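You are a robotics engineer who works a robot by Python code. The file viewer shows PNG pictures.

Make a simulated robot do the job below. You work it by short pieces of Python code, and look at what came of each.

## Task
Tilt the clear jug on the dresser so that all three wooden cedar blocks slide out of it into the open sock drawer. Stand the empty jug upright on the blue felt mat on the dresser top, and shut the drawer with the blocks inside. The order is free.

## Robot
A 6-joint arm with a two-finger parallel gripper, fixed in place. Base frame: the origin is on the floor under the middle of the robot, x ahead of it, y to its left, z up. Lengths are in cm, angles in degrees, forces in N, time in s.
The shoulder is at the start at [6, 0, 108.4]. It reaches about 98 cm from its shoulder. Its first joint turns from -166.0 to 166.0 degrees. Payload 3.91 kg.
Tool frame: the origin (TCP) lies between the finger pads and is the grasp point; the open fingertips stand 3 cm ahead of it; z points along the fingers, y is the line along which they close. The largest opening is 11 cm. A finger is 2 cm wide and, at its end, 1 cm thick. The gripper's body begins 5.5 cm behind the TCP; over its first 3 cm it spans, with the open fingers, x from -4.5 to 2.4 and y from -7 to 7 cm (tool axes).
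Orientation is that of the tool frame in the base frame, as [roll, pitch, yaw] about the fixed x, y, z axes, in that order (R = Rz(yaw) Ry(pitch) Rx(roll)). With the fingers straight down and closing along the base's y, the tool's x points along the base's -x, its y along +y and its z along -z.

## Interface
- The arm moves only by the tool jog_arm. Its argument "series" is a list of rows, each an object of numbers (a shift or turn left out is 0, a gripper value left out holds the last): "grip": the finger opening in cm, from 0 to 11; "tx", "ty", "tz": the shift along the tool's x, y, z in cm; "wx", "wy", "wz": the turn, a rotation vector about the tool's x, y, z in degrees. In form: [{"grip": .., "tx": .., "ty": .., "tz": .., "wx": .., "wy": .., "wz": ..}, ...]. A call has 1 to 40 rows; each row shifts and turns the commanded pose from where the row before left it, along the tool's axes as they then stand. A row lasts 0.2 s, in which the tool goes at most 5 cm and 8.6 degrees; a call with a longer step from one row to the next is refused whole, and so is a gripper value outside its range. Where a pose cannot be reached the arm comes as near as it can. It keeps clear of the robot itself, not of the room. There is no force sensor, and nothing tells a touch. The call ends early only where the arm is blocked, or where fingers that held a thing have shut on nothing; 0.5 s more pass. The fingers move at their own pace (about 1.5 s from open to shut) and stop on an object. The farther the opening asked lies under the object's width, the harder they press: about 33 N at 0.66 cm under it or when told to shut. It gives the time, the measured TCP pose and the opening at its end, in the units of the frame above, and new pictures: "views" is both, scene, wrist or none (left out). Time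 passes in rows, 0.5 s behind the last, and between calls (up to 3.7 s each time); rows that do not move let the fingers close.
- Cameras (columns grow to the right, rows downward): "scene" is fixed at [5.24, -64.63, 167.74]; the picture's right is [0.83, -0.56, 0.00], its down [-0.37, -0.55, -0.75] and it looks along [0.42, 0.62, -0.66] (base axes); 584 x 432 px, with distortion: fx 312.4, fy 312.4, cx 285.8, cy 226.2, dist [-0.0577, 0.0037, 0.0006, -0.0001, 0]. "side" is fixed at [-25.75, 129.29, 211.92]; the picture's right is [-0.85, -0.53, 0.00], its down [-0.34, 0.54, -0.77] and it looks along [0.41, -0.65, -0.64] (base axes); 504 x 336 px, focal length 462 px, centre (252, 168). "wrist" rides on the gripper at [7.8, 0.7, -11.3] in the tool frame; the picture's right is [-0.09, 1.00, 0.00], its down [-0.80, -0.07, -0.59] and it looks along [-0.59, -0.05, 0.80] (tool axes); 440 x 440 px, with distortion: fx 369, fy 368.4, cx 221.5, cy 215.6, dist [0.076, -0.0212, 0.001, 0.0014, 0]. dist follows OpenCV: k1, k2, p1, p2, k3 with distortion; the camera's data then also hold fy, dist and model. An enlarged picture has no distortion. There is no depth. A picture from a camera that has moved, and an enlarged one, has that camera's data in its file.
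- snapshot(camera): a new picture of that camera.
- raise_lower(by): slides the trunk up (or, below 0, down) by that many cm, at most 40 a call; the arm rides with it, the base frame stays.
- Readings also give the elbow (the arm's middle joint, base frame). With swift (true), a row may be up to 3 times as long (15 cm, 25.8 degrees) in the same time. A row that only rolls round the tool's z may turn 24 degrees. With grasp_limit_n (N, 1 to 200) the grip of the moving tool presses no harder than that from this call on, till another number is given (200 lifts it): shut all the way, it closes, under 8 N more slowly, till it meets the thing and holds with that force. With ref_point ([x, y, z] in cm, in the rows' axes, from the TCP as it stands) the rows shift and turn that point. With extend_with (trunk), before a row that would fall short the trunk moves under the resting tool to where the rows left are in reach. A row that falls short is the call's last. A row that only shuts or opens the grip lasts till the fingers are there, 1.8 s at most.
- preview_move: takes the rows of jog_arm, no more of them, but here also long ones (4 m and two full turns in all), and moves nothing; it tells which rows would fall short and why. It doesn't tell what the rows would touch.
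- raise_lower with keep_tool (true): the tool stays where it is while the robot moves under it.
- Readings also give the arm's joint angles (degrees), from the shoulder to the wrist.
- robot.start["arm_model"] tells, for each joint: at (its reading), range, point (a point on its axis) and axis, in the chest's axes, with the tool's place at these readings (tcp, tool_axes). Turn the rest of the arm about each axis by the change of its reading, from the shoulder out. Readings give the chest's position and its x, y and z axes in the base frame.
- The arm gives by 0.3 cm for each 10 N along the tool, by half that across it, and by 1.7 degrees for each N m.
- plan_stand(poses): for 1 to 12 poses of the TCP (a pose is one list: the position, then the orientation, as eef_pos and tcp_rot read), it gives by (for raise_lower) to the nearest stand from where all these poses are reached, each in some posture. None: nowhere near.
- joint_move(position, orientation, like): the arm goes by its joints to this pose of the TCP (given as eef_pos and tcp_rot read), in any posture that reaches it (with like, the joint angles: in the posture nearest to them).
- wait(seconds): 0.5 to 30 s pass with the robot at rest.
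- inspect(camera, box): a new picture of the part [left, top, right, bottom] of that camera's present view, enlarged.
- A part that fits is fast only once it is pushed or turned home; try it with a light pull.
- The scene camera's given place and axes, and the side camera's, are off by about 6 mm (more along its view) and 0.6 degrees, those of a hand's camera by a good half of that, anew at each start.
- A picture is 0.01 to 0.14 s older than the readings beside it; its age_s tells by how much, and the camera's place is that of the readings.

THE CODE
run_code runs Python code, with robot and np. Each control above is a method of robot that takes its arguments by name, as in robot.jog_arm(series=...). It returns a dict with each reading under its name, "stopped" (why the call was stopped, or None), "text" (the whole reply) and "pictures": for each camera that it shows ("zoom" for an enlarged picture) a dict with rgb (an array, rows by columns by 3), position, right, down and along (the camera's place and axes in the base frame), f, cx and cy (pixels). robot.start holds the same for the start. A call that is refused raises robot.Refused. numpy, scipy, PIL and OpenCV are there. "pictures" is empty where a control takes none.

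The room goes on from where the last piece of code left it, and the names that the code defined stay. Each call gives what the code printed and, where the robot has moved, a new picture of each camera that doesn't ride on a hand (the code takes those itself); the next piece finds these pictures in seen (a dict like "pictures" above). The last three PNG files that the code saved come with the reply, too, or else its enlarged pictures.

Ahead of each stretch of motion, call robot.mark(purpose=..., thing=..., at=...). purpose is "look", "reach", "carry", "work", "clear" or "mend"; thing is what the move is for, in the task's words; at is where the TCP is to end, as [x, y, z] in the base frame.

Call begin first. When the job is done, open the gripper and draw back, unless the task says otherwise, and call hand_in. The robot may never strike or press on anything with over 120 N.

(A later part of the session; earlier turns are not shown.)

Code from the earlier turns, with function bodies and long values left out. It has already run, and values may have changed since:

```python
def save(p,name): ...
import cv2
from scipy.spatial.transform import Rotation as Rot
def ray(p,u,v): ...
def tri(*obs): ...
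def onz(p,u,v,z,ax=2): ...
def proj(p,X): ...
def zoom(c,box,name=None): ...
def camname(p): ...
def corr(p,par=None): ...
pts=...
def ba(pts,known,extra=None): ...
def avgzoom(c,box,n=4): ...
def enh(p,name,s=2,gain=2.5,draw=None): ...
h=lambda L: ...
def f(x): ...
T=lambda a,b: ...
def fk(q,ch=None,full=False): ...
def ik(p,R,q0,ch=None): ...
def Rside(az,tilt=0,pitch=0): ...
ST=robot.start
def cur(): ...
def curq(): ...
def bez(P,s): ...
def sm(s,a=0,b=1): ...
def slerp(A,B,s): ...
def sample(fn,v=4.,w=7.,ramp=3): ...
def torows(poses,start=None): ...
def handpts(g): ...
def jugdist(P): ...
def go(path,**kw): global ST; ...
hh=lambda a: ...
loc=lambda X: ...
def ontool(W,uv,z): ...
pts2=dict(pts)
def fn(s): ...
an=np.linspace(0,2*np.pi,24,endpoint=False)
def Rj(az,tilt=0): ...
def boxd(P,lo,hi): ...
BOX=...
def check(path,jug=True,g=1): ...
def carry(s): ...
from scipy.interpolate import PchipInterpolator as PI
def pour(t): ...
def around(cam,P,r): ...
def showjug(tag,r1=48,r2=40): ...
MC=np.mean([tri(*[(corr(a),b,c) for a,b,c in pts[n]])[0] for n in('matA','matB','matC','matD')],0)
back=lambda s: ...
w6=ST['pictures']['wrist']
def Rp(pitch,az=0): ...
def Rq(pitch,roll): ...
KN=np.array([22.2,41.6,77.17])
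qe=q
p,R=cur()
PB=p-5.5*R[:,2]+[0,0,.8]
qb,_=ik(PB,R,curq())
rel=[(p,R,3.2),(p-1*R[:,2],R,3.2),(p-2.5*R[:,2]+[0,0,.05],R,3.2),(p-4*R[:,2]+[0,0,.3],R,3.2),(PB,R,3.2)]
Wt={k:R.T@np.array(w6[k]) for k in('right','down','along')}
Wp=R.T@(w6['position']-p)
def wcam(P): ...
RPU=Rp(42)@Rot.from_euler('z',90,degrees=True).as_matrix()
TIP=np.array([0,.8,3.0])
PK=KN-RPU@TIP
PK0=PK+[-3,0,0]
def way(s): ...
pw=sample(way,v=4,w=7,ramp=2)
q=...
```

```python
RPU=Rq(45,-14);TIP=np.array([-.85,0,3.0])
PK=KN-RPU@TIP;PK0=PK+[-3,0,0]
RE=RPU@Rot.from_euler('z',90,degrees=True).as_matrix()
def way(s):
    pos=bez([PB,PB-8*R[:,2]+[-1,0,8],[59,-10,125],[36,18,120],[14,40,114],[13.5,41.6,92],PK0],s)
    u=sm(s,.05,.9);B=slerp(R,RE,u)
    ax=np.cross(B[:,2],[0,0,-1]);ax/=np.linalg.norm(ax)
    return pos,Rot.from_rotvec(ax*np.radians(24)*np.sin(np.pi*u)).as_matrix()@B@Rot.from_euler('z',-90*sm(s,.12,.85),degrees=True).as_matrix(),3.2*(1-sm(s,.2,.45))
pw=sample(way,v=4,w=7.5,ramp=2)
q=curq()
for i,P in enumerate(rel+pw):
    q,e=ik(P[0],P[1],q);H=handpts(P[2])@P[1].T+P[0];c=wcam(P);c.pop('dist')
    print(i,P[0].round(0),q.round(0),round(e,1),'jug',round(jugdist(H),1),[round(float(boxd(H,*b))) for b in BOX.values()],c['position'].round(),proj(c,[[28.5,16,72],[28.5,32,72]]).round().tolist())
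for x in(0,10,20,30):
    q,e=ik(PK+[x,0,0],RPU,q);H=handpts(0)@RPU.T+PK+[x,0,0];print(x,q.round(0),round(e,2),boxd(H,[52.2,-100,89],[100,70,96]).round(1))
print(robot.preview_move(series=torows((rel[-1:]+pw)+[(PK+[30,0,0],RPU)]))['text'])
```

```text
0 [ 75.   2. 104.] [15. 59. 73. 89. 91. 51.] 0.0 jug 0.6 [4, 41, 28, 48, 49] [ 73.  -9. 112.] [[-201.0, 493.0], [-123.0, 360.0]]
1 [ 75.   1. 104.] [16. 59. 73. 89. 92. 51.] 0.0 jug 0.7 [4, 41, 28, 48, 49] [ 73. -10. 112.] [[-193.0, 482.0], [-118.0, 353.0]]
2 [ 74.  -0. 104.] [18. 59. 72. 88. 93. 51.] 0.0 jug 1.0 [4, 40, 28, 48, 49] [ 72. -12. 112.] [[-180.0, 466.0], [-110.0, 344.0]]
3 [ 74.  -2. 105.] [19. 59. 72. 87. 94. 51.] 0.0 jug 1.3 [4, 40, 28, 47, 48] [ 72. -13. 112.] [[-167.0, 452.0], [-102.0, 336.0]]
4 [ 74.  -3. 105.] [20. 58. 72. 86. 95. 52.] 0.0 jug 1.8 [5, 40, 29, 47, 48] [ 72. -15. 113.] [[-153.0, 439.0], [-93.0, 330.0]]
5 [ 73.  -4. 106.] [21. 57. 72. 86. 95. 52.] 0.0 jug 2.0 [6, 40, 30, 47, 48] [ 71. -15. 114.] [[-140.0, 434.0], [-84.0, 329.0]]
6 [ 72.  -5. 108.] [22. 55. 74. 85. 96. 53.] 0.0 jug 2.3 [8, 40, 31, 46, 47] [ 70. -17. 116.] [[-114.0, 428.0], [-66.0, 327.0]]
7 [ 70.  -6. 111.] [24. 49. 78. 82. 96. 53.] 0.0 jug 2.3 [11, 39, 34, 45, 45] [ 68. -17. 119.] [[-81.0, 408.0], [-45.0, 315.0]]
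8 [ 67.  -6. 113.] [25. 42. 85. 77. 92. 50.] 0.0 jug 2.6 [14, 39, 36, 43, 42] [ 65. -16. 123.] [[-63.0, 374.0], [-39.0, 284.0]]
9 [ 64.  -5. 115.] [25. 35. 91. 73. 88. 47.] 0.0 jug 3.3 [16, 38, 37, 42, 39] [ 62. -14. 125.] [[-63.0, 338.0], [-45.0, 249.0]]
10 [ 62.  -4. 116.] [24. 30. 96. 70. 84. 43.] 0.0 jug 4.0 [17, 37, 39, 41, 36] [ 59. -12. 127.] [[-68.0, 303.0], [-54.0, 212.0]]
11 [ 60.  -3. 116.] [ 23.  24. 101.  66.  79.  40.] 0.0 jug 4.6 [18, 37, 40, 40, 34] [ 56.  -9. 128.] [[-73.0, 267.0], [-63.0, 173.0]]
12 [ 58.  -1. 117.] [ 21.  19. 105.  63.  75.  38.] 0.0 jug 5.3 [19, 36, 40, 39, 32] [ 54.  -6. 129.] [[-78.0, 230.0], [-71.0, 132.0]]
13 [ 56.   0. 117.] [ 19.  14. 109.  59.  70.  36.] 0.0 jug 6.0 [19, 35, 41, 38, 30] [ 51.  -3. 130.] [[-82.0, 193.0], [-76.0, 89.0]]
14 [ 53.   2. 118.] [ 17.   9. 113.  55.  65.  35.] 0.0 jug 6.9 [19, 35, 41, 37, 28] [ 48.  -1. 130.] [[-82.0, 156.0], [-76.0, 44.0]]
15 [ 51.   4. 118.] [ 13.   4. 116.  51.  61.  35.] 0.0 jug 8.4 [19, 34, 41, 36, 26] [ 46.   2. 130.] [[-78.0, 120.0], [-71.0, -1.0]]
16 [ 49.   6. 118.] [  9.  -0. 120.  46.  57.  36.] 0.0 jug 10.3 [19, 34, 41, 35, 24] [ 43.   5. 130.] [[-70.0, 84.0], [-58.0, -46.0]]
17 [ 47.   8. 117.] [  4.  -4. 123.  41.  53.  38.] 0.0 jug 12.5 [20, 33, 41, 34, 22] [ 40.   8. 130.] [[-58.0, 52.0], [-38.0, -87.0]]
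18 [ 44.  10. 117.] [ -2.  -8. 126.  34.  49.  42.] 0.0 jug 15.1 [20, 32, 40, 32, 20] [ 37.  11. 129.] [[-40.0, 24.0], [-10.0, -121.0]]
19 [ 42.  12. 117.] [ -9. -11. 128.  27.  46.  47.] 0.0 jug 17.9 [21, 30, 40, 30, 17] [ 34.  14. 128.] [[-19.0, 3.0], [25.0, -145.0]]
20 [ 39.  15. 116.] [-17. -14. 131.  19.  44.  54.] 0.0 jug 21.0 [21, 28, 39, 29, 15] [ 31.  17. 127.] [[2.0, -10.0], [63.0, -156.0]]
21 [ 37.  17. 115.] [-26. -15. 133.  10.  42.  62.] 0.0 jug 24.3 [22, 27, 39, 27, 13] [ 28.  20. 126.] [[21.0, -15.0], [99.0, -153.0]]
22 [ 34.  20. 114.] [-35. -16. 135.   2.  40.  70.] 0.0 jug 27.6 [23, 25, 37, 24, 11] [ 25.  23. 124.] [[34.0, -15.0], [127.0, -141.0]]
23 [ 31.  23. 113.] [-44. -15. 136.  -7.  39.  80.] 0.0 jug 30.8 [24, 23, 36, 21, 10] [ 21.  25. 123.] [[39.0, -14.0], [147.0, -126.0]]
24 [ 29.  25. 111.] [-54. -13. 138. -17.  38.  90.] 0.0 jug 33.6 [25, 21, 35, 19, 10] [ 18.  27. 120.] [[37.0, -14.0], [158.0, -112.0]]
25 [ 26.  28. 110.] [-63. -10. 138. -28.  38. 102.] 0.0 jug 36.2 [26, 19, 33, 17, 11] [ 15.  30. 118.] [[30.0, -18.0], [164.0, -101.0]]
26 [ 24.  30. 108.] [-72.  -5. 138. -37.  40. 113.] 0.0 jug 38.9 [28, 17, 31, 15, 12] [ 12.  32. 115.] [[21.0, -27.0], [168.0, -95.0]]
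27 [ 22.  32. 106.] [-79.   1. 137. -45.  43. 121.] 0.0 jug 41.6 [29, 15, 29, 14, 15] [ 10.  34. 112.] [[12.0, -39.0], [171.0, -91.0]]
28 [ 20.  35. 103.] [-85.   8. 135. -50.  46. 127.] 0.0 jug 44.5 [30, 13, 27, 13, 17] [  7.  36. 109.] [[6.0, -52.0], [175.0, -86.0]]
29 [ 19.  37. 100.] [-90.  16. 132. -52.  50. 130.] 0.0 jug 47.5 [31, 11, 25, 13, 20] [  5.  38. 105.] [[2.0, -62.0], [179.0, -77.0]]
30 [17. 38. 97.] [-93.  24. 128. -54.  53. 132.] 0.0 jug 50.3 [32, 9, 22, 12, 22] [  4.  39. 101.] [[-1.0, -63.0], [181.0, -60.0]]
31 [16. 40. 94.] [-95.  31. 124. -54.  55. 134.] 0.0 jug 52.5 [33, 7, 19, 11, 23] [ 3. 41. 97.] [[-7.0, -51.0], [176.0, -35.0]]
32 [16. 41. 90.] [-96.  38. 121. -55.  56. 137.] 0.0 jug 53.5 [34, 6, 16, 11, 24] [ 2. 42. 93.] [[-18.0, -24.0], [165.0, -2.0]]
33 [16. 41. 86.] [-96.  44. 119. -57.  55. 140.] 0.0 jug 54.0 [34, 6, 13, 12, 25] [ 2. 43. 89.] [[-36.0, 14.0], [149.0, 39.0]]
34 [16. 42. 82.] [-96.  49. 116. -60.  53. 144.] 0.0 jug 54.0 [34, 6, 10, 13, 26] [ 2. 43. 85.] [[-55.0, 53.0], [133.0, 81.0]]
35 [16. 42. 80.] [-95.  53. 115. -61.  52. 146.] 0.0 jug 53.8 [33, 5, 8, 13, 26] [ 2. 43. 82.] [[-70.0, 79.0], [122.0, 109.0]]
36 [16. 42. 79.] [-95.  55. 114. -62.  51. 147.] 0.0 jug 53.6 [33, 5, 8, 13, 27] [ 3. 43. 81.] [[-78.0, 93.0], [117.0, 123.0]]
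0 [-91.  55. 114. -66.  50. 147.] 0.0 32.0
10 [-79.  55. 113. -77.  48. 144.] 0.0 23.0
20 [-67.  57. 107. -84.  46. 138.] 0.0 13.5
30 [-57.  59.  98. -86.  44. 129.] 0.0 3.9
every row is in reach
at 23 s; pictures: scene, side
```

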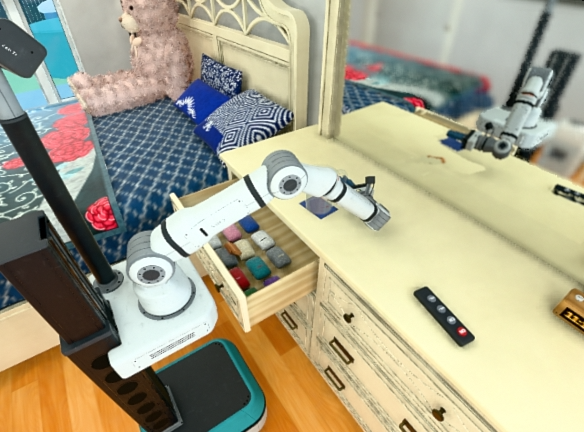

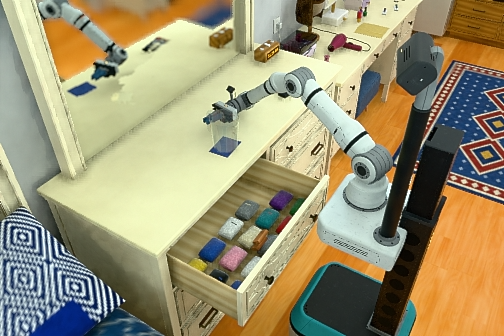

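```python
def way(s):
    pos=bez([PB,PB-9*R[:,2]+[-1,0,9],[58,-10,127],[37,19,122],[14,41,114],[13.5,41.6,92],PK0],s)
    u=sm(s,.07,.9);B=slerp(R,RE,u)
    ax=np.cross(B[:,2],[0,0,-1]);ax/=np.linalg.norm(ax)
    return pos,Rot.from_rotvec(ax*np.radians(31)*np.sin(np.pi*u)).as_matrix()@B@Rot.from_euler('z',-90*sm(s,.36,.82),degrees=True).as_matrix(),3.2*(1-sm(s,.2,.4))
SM=.45
pa=sample(lambda s:way(s*SM),v=4,w=7.5,ramp=2);pb2=sample(lambda s:way(SM+s*(1-SM)),v=4,w=8,ramp=2)
q=curq()
for i,P in enumerate(rel+pa+pb2):
    q,e=ik(P[0],P[1],q);H=handpts(P[2])@P[1].T+P[0];c=wcam(P);c.pop('dist')
    print(i,P[0].round(0),q.round(0),round(e,1),'jug',round(jugdist(H),1),[round(float(boxd(H,*b))) for b in BOX.values()],c['position'].round(),proj(c,[[28.5,16,72],[28.5,32,72]]).round().tolist())
print(len(rel+pa),robot.preview_move(series=torows(rel+pa))['text'])
```

```text
0 [ 75.   2. 104.] [15. 59. 73. 89. 91. 51.] 0.0 jug 0.6 [4, 41, 28, 48, 49] [ 73.  -9. 112.] [[-201.0, 493.0], [-123.0, 360.0]]
1 [ 75.   1. 104.] [16. 59. 73. 89. 92. 51.] 0.0 jug 0.7 [4, 41, 28, 48, 49] [ 73. -10. 112.] [[-193.0, 482.0], [-118.0, 353.0]]
2 [ 74.  -0. 104.] [18. 59. 72. 88. 93. 51.] 0.0 jug 1.0 [4, 40, 28, 48, 49] [ 72. -12. 112.] [[-180.0, 466.0], [-110.0, 344.0]]
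3 [ 74.  -2. 105.] [19. 59. 72. 87. 94. 51.] 0.0 jug 1.3 [4, 40, 28, 47, 48] [ 72. -13. 112.] [[-167.0, 452.0], [-102.0, 336.0]]
4 [ 74.  -3. 105.] [20. 58. 72. 86. 95. 52.] 0.0 jug 1.8 [5, 40, 29, 47, 48] [ 72. -15. 113.] [[-153.0, 439.0], [-93.0, 330.0]]
5 [ 73.  -4. 106.] [21. 58. 72. 86. 95. 52.] 0.0 jug 2.0 [6, 40, 30, 47, 48] [ 71. -15. 114.] [[-140.0, 435.0], [-84.0, 329.0]]
6 [ 72.  -5. 108.] [22. 55. 73. 85. 96. 53.] 0.0 jug 2.4 [8, 40, 31, 46, 47] [ 70. -17. 116.] [[-116.0, 428.0], [-68.0, 328.0]]
7 [ 70.  -7. 111.] [24. 51. 77. 83. 97. 54.] 0.0 jug 2.6 [11, 40, 34, 45, 45] [ 68. -18. 119.] [[-82.0, 419.0], [-44.0, 325.0]]
8 [ 68.  -7. 113.] [25. 44. 83. 80. 95. 53.] 0.0 jug 3.2 [14, 39, 36, 44, 42] [ 66. -17. 122.] [[-53.0, 396.0], [-26.0, 306.0]]
9 [ 65.  -6. 115.] [25. 37. 89. 75. 91. 52.] 0.0 jug 4.3 [17, 39, 38, 43, 39] [ 63. -15. 125.] [[-32.0, 363.0], [-16.0, 277.0]]
10 [ 62.  -5. 117.] [25. 30. 95. 70. 86. 51.] 0.0 jug 5.2 [18, 38, 40, 42, 37] [ 60. -13. 128.] [[-18.0, 331.0], [-11.0, 246.0]]
11 [ 60.  -3. 118.] [ 23.  24. 100.  66.  81.  52.] 0.0 jug 5.8 [20, 38, 42, 41, 34] [ 58. -10. 130.] [[-7.0, 301.0], [-8.0, 216.0]]
12 [ 57.  -1. 118.] [ 21.  18. 104.  61.  76.  53.] 0.0 jug 6.3 [20, 37, 42, 39, 32] [ 55.  -7. 131.] [[3.0, 271.0], [-6.0, 184.0]]
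13 [ 55.   0. 119.] [ 19.  12. 108.  56.  71.  56.] 0.0 jug 7.1 [21, 36, 42, 38, 29] [ 53.  -3. 132.] [[12.0, 242.0], [-4.0, 153.0]]
14 [ 53.   2. 119.] [ 15.   6. 112.  51.  65.  60.] 0.0 jug 8.4 [21, 36, 42, 37, 27] [ 51.   0. 133.] [[22.0, 214.0], [-0.0, 121.0]]
15 [ 50.   5. 119.] [ 10.   1. 116.  44.  61.  66.] 0.0 jug 10.3 [21, 36, 42, 36, 25] [ 48.   4. 133.] [[33.0, 186.0], [5.0, 87.0]]
16 [ 47.   7. 119.] [  4.  -3. 119.  36.  57.  73.] 0.0 jug 12.6 [21, 35, 42, 35, 23] [ 45.   8. 133.] [[41.0, 158.0], [11.0, 51.0]]
17 [ 45.   9. 119.] [ -2.  -7. 121.  29.  54.  79.] 0.0 jug 15.0 [21, 33, 42, 33, 21] [ 43.  12. 132.] [[49.0, 130.0], [20.0, 13.0]]
18 [ 43.  11. 118.] [ -7.  -9. 123.  24.  53.  82.] 0.0 jug 16.7 [21, 32, 42, 33, 20] [ 41.  14. 132.] [[55.0, 113.0], [29.0, -10.0]]
19 [ 43.  12. 118.] [ -9. -10. 123.  21.  52.  84.] 0.0 jug 17.6 [22, 32, 41, 32, 19] [ 40.  16. 131.] [[58.0, 105.0], [35.0, -21.0]]
20 [ 42.  13. 118.] [-12. -10. 124.  19.  52.  86.] 0.0 jug 18.2 [22, 31, 41, 32, 18] [ 39.  17. 131.] [[61.0, 98.0], [42.0, -33.0]]
21 [ 40.  14. 118.] [-17. -11. 125.  14.  51.  89.] 0.0 jug 19.4 [22, 30, 41, 31, 17] [ 37.  19. 130.] [[69.0, 84.0], [58.0, -52.0]]
22 [ 38.  17. 117.] [-24. -13. 127.   9.  50.  92.] 0.0 jug 21.5 [23, 29, 40, 28, 15] [ 34.  22. 129.] [[81.0, 71.0], [85.0, -70.0]]
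23 [ 35.  19. 116.] [-31. -13. 128.   4.  50.  95.] 0.0 jug 23.8 [23, 27, 39, 26, 13] [ 30.  24. 128.] [[89.0, 64.0], [112.0, -77.0]]
24 [ 33.  21. 115.] [-38. -13. 130.   0.  48.  96.] 0.0 jug 26.5 [24, 25, 38, 24, 12] [ 27.  27. 126.] [[94.0, 62.0], [134.0, -75.0]]
25 [ 31.  23. 114.] [-45. -12. 131.  -4.  47.  98.] 0.0 jug 29.5 [25, 24, 37, 22, 12] [ 24.  28. 125.] [[92.0, 61.0], [150.0, -67.0]]
26 [ 29.  25. 113.] [-51. -11. 133.  -9.  45. 100.] 0.0 jug 32.6 [26, 22, 36, 20, 12] [ 21.  30. 123.] [[85.0, 60.0], [159.0, -59.0]]
27 [ 27.  27. 111.] [-58. -10. 134. -15.  43. 104.] 0.0 jug 35.6 [26, 21, 34, 18, 12] [ 19.  31. 121.] [[74.0, 56.0], [163.0, -53.0]]
28 [ 26.  29. 110.] [-64.  -8. 135. -21.  41. 108.] 0.0 jug 38.1 [27, 19, 33, 17, 12] [ 16.  33. 119.] [[60.0, 47.0], [164.0, -50.0]]
29 [ 24.  31. 108.] [-70.  -5. 135. -29.  41. 113.] 0.0 jug 39.8 [28, 18, 32, 16, 13] [ 13.  34. 117.] [[45.0, 34.0], [164.0, -50.0]]
30 [ 23.  32. 107.] [-75.  -1. 135. -36.  42. 118.] 0.0 jug 41.4 [29, 16, 30, 15, 14] [ 11.  35. 114.] [[30.0, 16.0], [164.0, -54.0]]
31 [ 21.  34. 105.] [-81.   4. 134. -42.  43. 123.] 0.0 jug 43.2 [30, 15, 29, 14, 16] [  9.  36. 112.] [[17.0, -5.0], [165.0, -59.0]]
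32 [ 20.  36. 103.] [-85.   9. 133. -47.  46. 126.] 0.0 jug 45.3 [30, 13, 27, 14, 18] [  7.  37. 108.] [[7.0, -28.0], [169.0, -63.0]]
33 [ 18.  37. 100.] [-89.  16. 130. -51.  49. 128.] 0.0 jug 47.7 [31, 11, 25, 13, 20] [  5.  38. 105.] [[1.0, -50.0], [174.0, -63.0]]
34 [17. 39. 97.] [-93.  24. 127. -53.  53. 131.] 0.0 jug 50.4 [32, 9, 22, 12, 22] [  4.  40. 101.] [[-4.0, -60.0], [177.0, -54.0]]
35 [16. 40. 94.] [-95.  32. 124. -54.  55. 134.] 0.0 jug 52.7 [33, 7, 19, 11, 24] [ 3. 41. 97.] [[-11.0, -49.0], [172.0, -33.0]]
36 [16. 41. 90.] [-96.  38. 121. -55.  56. 137.] 0.0 jug 53.6 [34, 6, 16, 12, 25] [ 2. 42. 92.] [[-21.0, -23.0], [162.0, -1.0]]
37 [16. 42. 86.] [-96.  44. 118. -57.  55. 140.] 0.0 jug 54.1 [34, 6, 13, 12, 25] [ 2. 43. 89.] [[-37.0, 15.0], [147.0, 39.0]]
38 [16. 42. 82.] [-96.  50. 116. -60.  53. 144.] 0.0 jug 54.0 [34, 6, 10, 13, 26] [ 2. 43. 85.] [[-56.0, 54.0], [132.0, 81.0]]
39 [16. 42. 80.] [-95.  53. 115. -61.  52. 146.] 0.0 jug 53.8 [33, 5, 8, 13, 26] [ 2. 43. 82.] [[-70.0, 80.0], [122.0, 109.0]]
40 [16. 42. 79.] [-95.  55. 114. -62.  51. 147.] 0.0 jug 53.6 [33, 5, 8, 13, 27] [ 3. 43. 81.] [[-78.0, 93.0], [117.0, 123.0]]
20 every row is in reach
at 23 s; pictures: scene, side
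```

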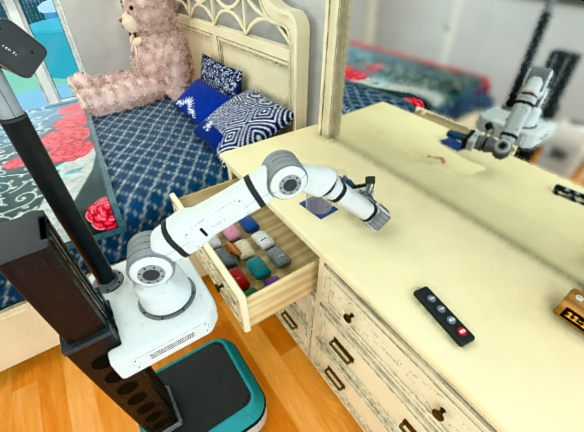

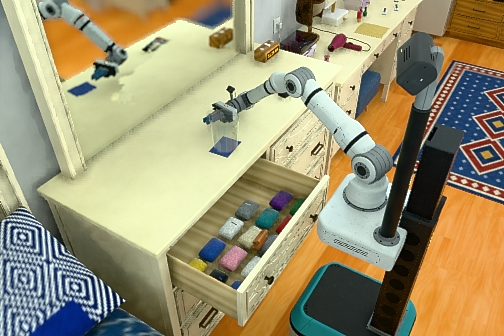

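```python
SM=.395
pa=sample(lambda s:way(s*SM),v=4,w=7.5,ramp=1)
pa=[(a,b,3.2 if i<3 else 0) for i,(a,b,g) in enumerate(pa)]
print(robot.preview_move(series=torows(rel+pa))['text'])
robot.mark(purpose='clear',thing='empty jug on the blue felt mat',at=pa[-1][0].round(1).tolist())
go(rel+pa,views='wrist')
w7=ST['pictures']['wrist'];enh(w7,'w7.png',gain=1.1)
r1=zoom('scene',[280,160,365,225],'r1.png');r2=zoom('side',[185,105,270,162],'r2.png')
```

```text
every row is in reach
t: 27.5
eef_pos: [47.95, 6.58, 118.73]
tcp_rot: [166.0, -31.0, 88.3]
opening: 0.02
joint angles: [5.5, -2.9, 0.0, 118.6, 38.1, 56.7, 70.7]
elbow: [7.85, -0.28, 148.55]
joints allow a turn about the tool's z of: [100.0, -240.0]
trunk travel left (down, up): [-50.9, 10.1]
chest position: [-0.03, -0.03, 108.31]
chest axes: [[1.0, 0.0, -0.0001], [0.0, 1.0, 0.0], [0.0001, 0.0, 1.0]]
stopped None
err [ 0.12 -0.13 -0.21] [ 0.07 -0.42 -0.07]
at 28 s; pictures: scene, side, w7.png, r1.png, r2.png
```

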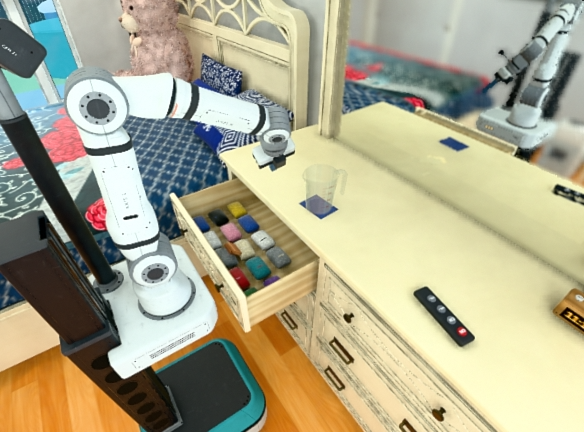

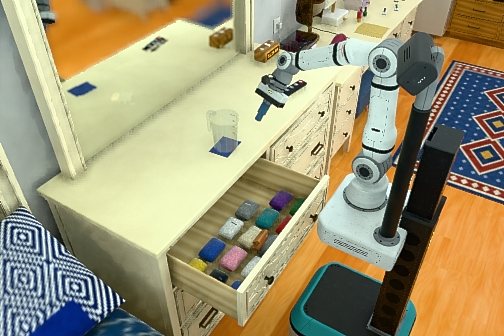

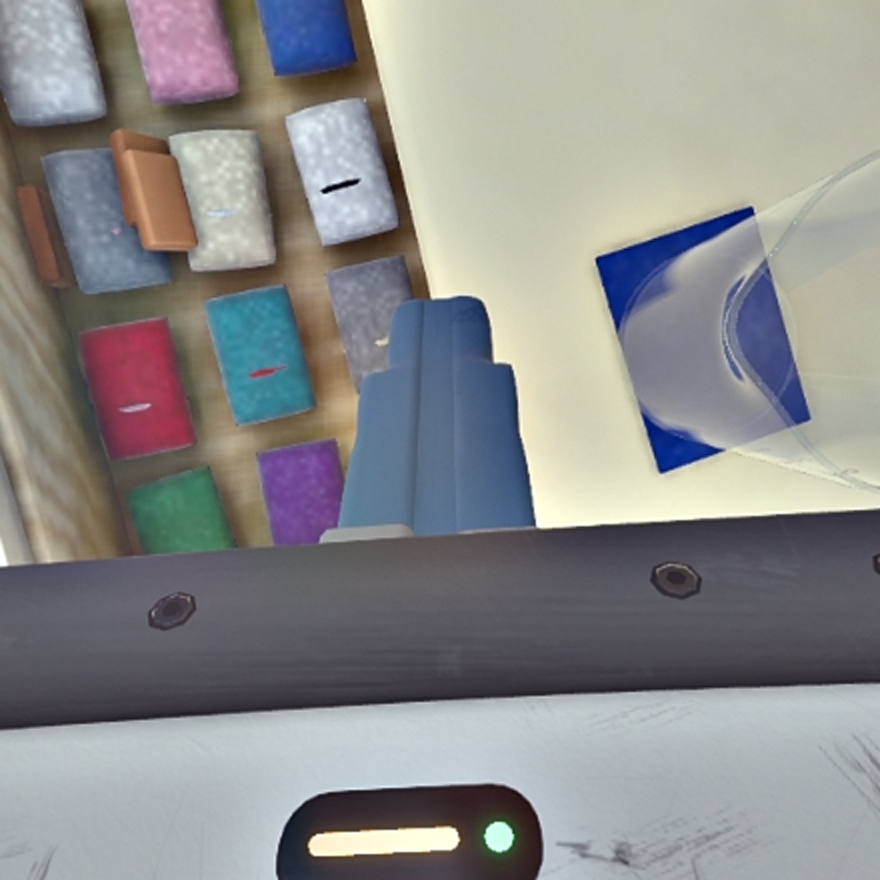

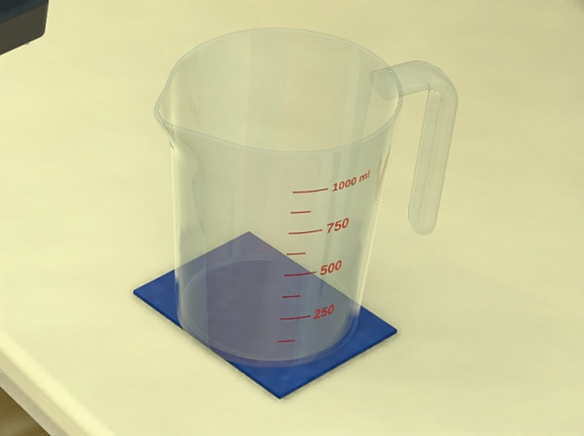

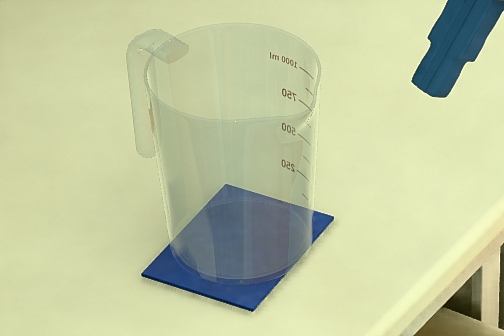

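```python
pb2=[(a,b) for a,b,g in sample(lambda s:way(SM+s*(1-SM)),v=4,w=8,ramp=2)]
print(robot.preview_move(series=torows(pb2))['text'])
robot.mark(purpose='reach',thing='sock drawer (its knob)',at=PK0.round(1).tolist())
go(pb2,views='wrist')
w8=ST['pictures']['wrist'];enh(w8,'w8.png',gain=1.1,draw=proj(corr(w8),[KN+[0,1.6*np.cos(a),1.6*np.sin(a)] for a in an]))
s1=zoom('scene',[140,180,230,260],'s1.png');s2=zoom('side',[225,235,335,315],'s2.png')
```

```text
every row is in reach
t: 32.5
eef_pos: [16.32, 41.72, 78.71]
tcp_rot: [-161.1, 43.4, -166.5]
opening: 0.02
joint angles: [-95.3, 54.4, 0.0, 114.8, -62.7, 50.7, 147.8]
elbow: [2.89, 34.38, 128.72]
joints allow a turn about the tool's z of: [20.0, -320.0]
trunk travel left (down, up): [-50.9, 10.1]
chest position: [-0.05, -0.02, 108.31]
chest axes: [[1.0, 0.0, 0.0], [0.0, 1.0, 0.0], [0.0, 0.0, 1.0]]
stopped None
err [-0.16 -0.25  0.06] [0.39 0.01 0.26]
at 33 s; pictures: scene, side, w8.png, s1.png, s2.png
```

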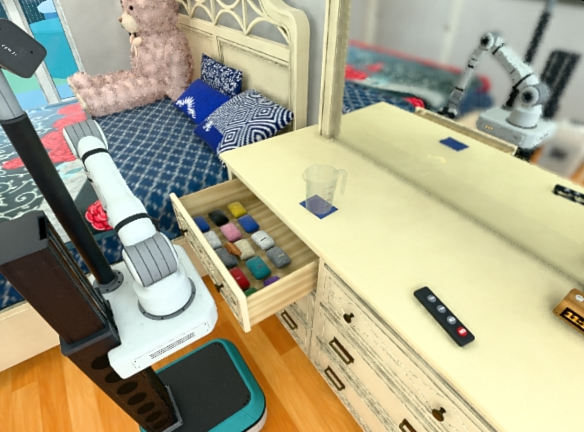

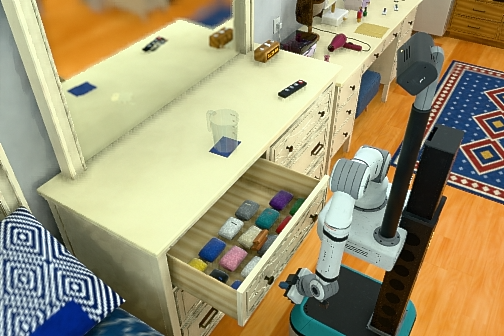

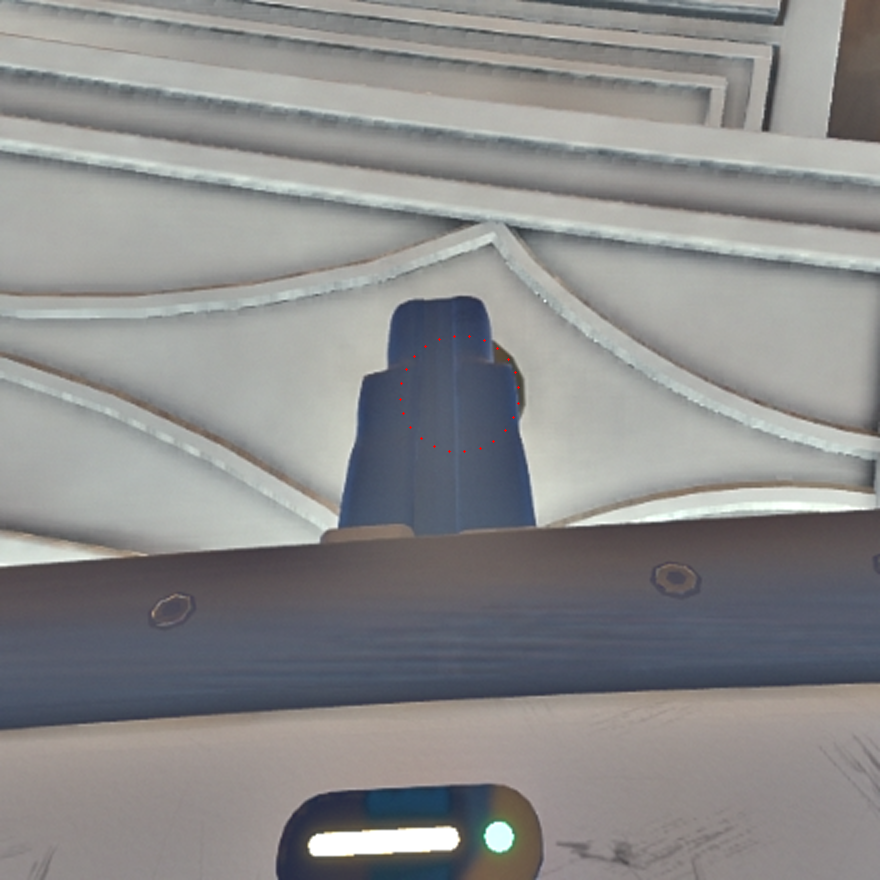

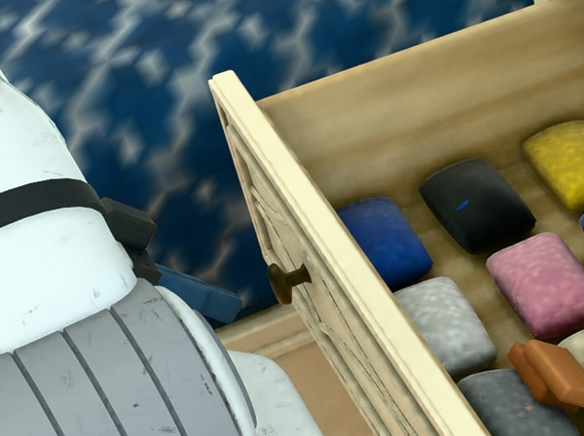

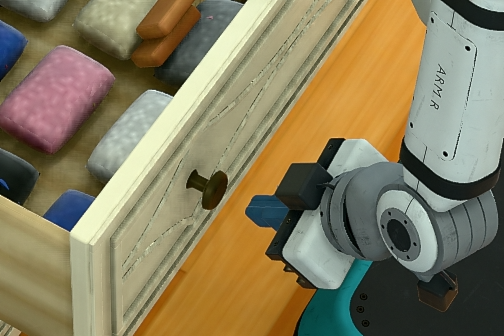

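```python
dx=np.cumsum([.8,1,.8,.6,.6,.9,1.4]+[2]*10+[1.8,1.5,1.2,.9,.6])-3.1;print(dx)
pu=[(PK+[d,0,0],RPU) for d in dx]
print(robot.preview_move(series=torows(pu))['text'])
robot.mark(purpose='work',thing='push the sock drawer shut',at=(PK+[30.2,0,0]).round(1).tolist())
go(pu,views='wrist')
w9=ST['pictures']['wrist'];enh(w9,'w9.png',gain=1.1)
t1=zoom('scene',[280,240,350,315],'t1.png');t2=zoom('side',[150,215,235,295],'t2.png')
```

```text
[-2.3 -1.3 -0.5  0.1  0.7  1.6  3.   5.   7.   9.  11.  13.  15.  17.
 19.  21.  23.  24.8 26.3 27.5 28.4 29. ]
every row is in reach
t: 37.3
eef_pos: [48.35, 42.02, 78.66]
tcp_rot: [-160.3, 43.1, -166.5]
opening: 0.02
joint angles: [-58.6, 58.9, 0.0, 99.2, -85.3, 44.1, 129.4]
elbow: [24.85, 31.07, 125.93]
joints allow a turn about the tool's z of: [40.0, -300.0]
trunk travel left (down, up): [-50.9, 10.1]
chest position: [-0.07, -0.02, 108.31]
chest axes: [[1.0, 0.0, 0.0003], [0.0, 1.0, -0.0001], [-0.0003, 0.0001, 1.0]]
stopped None
err [-0.13  0.05  0.01] [-0.25  0.17 -0.29]
at 37 s; pictures: scene, side, w9.png, t1.png, t2.png
```

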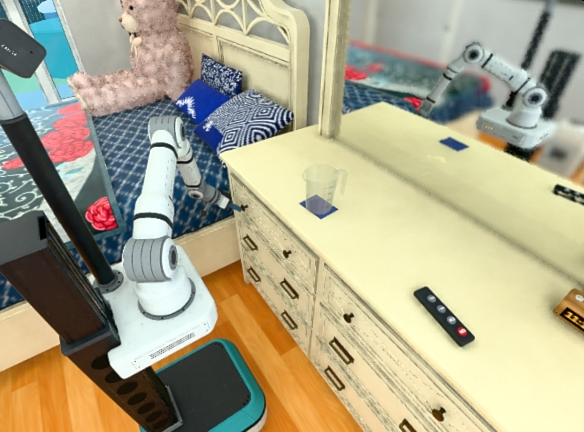

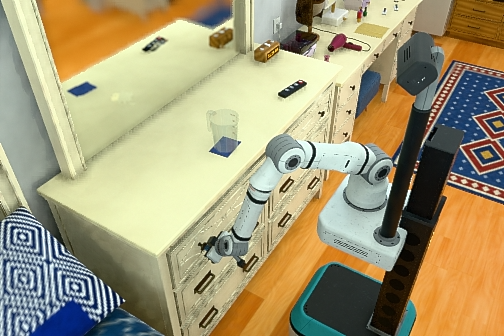

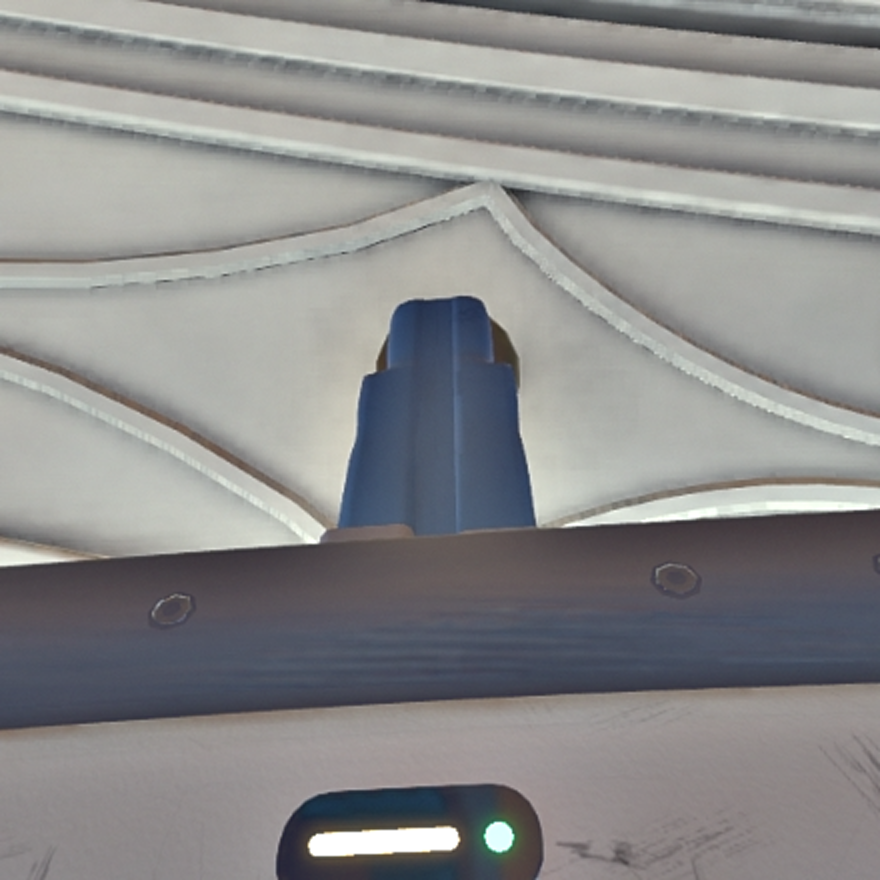

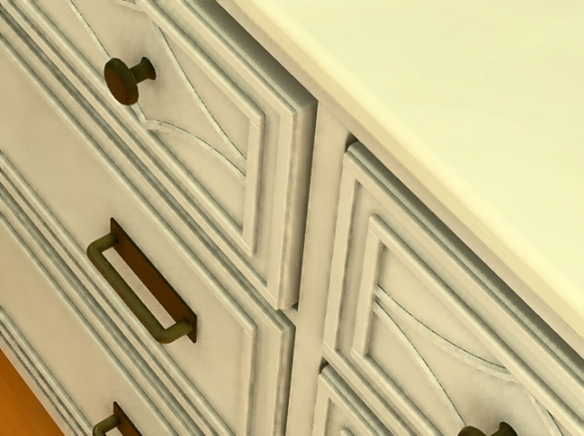

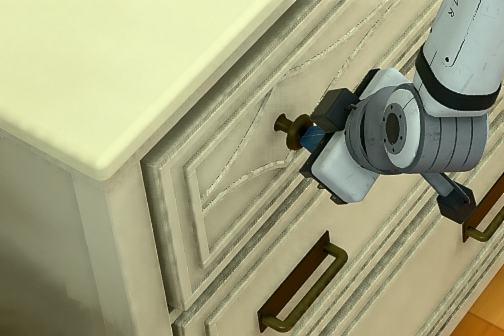

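```python
T1=corr(t1);T2=corr(t2)
k2o=tri(*[(corr(a),b,c) for a,b,c in pts['k2']])[0];nk=tri(*[(corr(a),b,c) for a,b,c in pts2['nk']])[0]
print(k2o,nk,'now',onz(T1,119,83,k2o[2]),onz(T1,119,83,k2o[1],1))
dno=tri(*[(corr(a),b,c) for a,b,c in pts['dno']])[0];dfo=tri(*[(corr(a),b,c) for a,b,c in pts['dfo']])[0]
print(dno,onz(T1,293,112,dno[2]),onz(T1,345,152,dno[2]),dfo,onz(T2,158,166,dfo[2]),onz(T2,158,166,dfo[1],1))
t3=zoom('scene',[300,255,345,305],'t3.png');t4=zoom('side',[160,245,205,300],'t4.png')
```

```text
[22.21  6.   77.15] [ 52.33 -29.13  77.22] now [51.6   6.07 77.15] [51.55  6.   77.23]
[24.66 -9.57 87.  ] [53.8  -9.42 87.  ] [ 54.39 -13.59  87.  ] [24.67 57.21 87.02] [53.85 57.08 87.02] [53.7  57.21 87.25]
at 37 s; pictures: t3.png, t4.png
```

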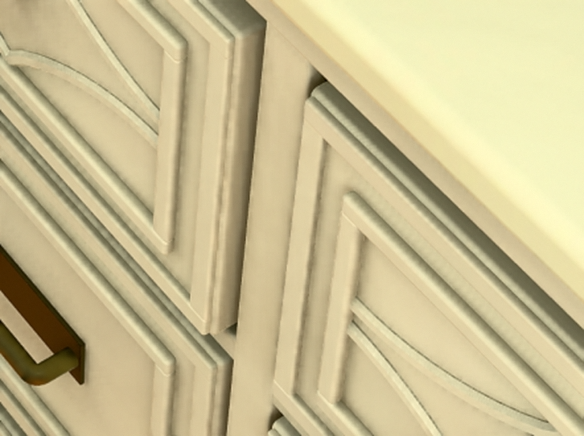

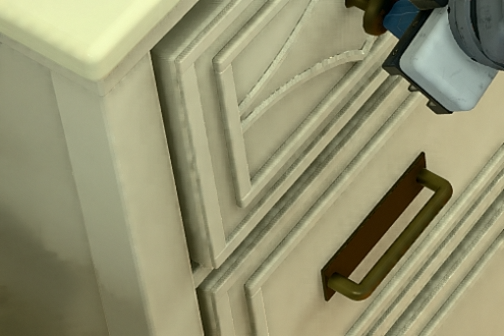

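```python
p,R=cur()
go([(p+[d,0,0],R) for d in(.35,.7,.95,1.1)])
t5=zoom('scene',[280,240,350,315],'t5.png');t6=zoom('scene',[300,255,345,305],'t6.png');t7=zoom('side',[160,245,205,300],'t7.png')
```

```text
t: 38.2
eef_pos: [48.98, 42.12, 78.66]
tcp_rot: [-160.2, 42.7, -166.4]
opening: 0.02
joint angles: [-58.0, 59.2, 0.0, 98.4, -85.1, 43.7, 128.3]
elbow: [25.28, 30.74, 125.73]
joints allow a turn about the tool's z of: [40.0, -300.0]
trunk travel left (down, up): [-50.9, 10.1]
chest position: [-0.05, -0.01, 108.31]
chest axes: [[1.0, 0.0, 0.0009], [0.0, 1.0, -0.0001], [-0.0009, 0.0001, 1.0]]
stopped None
err [-0.47  0.1   0.  ] [-0.16  0.37  0.03]
at 38 s; pictures: scene, side, t5.png, t6.png, t7.png
```

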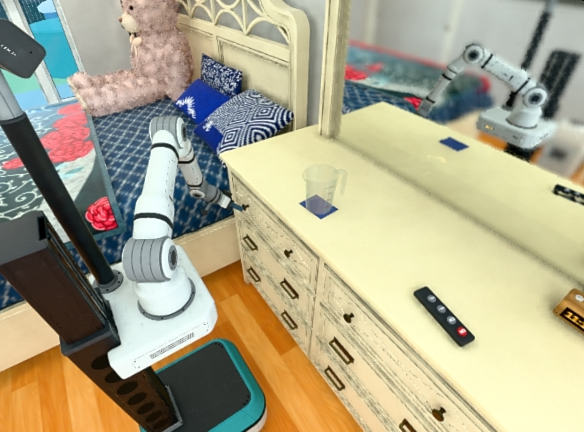

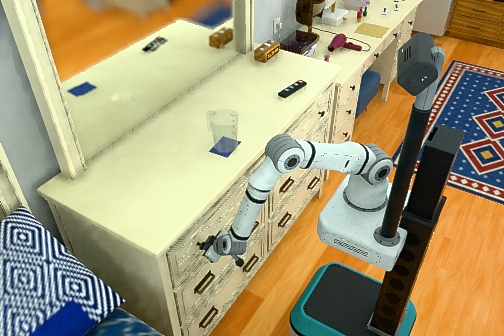

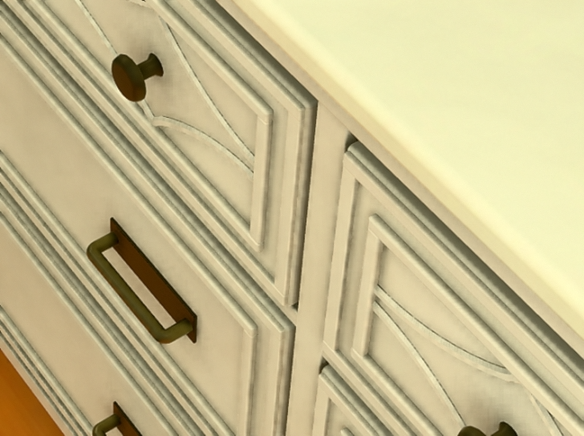

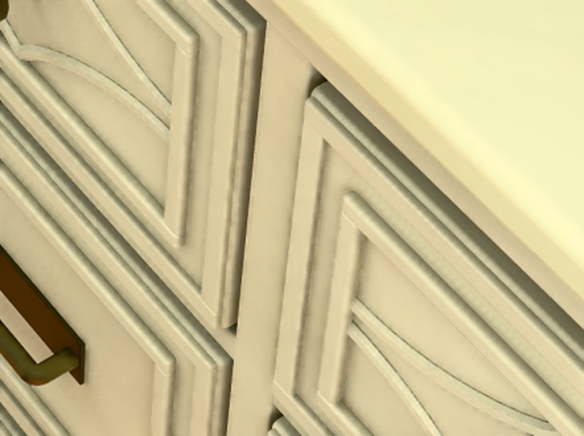

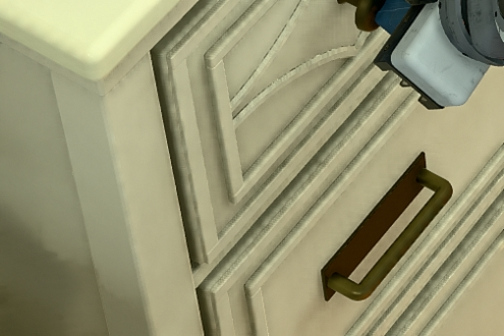

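```python
p,R=cur();PE=p+[-15,0,9]
pr=sample(lambda s:(bez([p,p+[-8,0,.5],PE],s),R),v=2.6,ramp=2)
pr=[(a,b,None if i<1 else 11) for i,(a,b) in enumerate(pr)]
print(robot.preview_move(series=torows(pr))['text'])
robot.mark(purpose='clear',thing='sock drawer',at=PE.round(1).tolist())
go(pr)
u1=zoom('scene',[280,240,350,315],'u1.png');u2=zoom('side',[150,100,330,300],'u2.png');u3=zoom('scene',[280,160,365,225],'u3.png')
print('knob',onz(corr(u1),126,79,k2o[2]),'shut neighbour',nk)
g=lambda a:cv2.cvtColor(a['rgb'][30:130,90:190],cv2.COLOR_RGB2GRAY).astype(np.float32)
print('shift since press',cv2.phaseCorrelate(g(t5),g(u1)))
```

```text
every row is in reach
t: 40.4
eef_pos: [34.28, 41.89, 87.52]
tcp_rot: [-160.1, 43.2, -166.6]
opening: 11.0
joint angles: [-73.1, 43.9, 0.0, 114.3, -72.9, 49.5, 131.0]
elbow: [15.03, 29.11, 134.68]
joints allow a turn about the tool's z of: [40.0, -300.0]
trunk travel left (down, up): [-50.9, 10.1]
chest position: [-0.02, 0.1, 108.43]
chest axes: [[1.0, 0.0, -0.0001], [0.0, 1.0, -0.0001], [0.0001, 0.0001, 1.0]]
stopped None
err [ 0.3  -0.23 -0.14] [ 0.05 -0.5  -0.27]
knob [52.2   6.11 77.15] shut neighbour [ 52.33 -29.13  77.22]
shift since press ((0.013334277256184635, -0.013330363855537541), 0.9920316776275635)
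at 40 s; pictures: scene, side, u1.png, u2.png, u3.png
```

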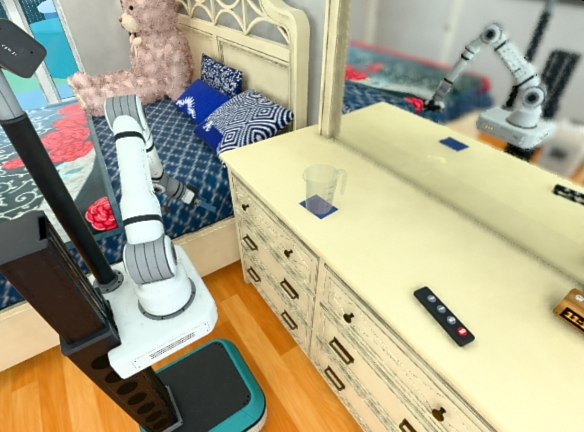

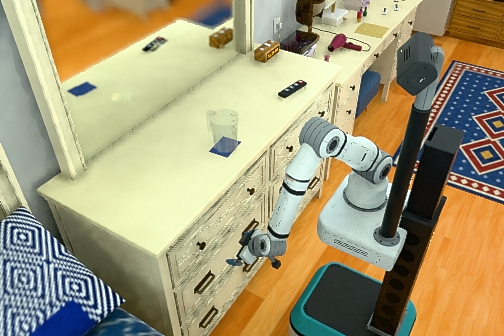

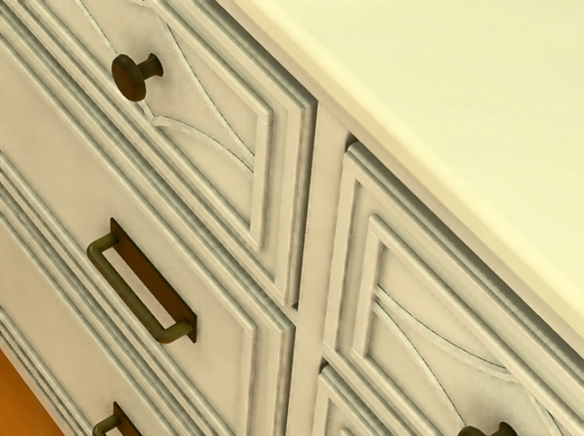

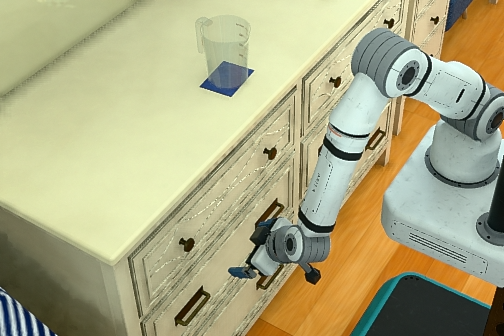

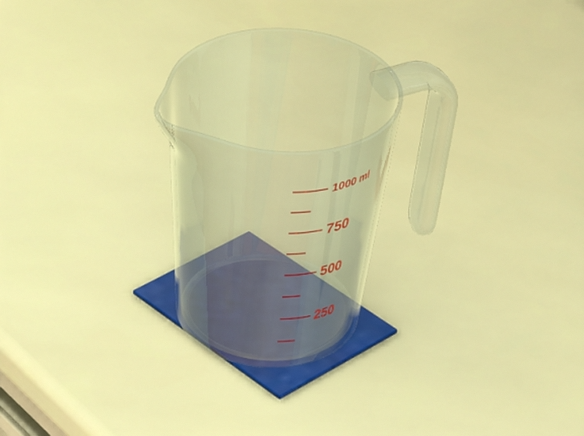

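Request:
hand_in()

```text
Handed in.
```

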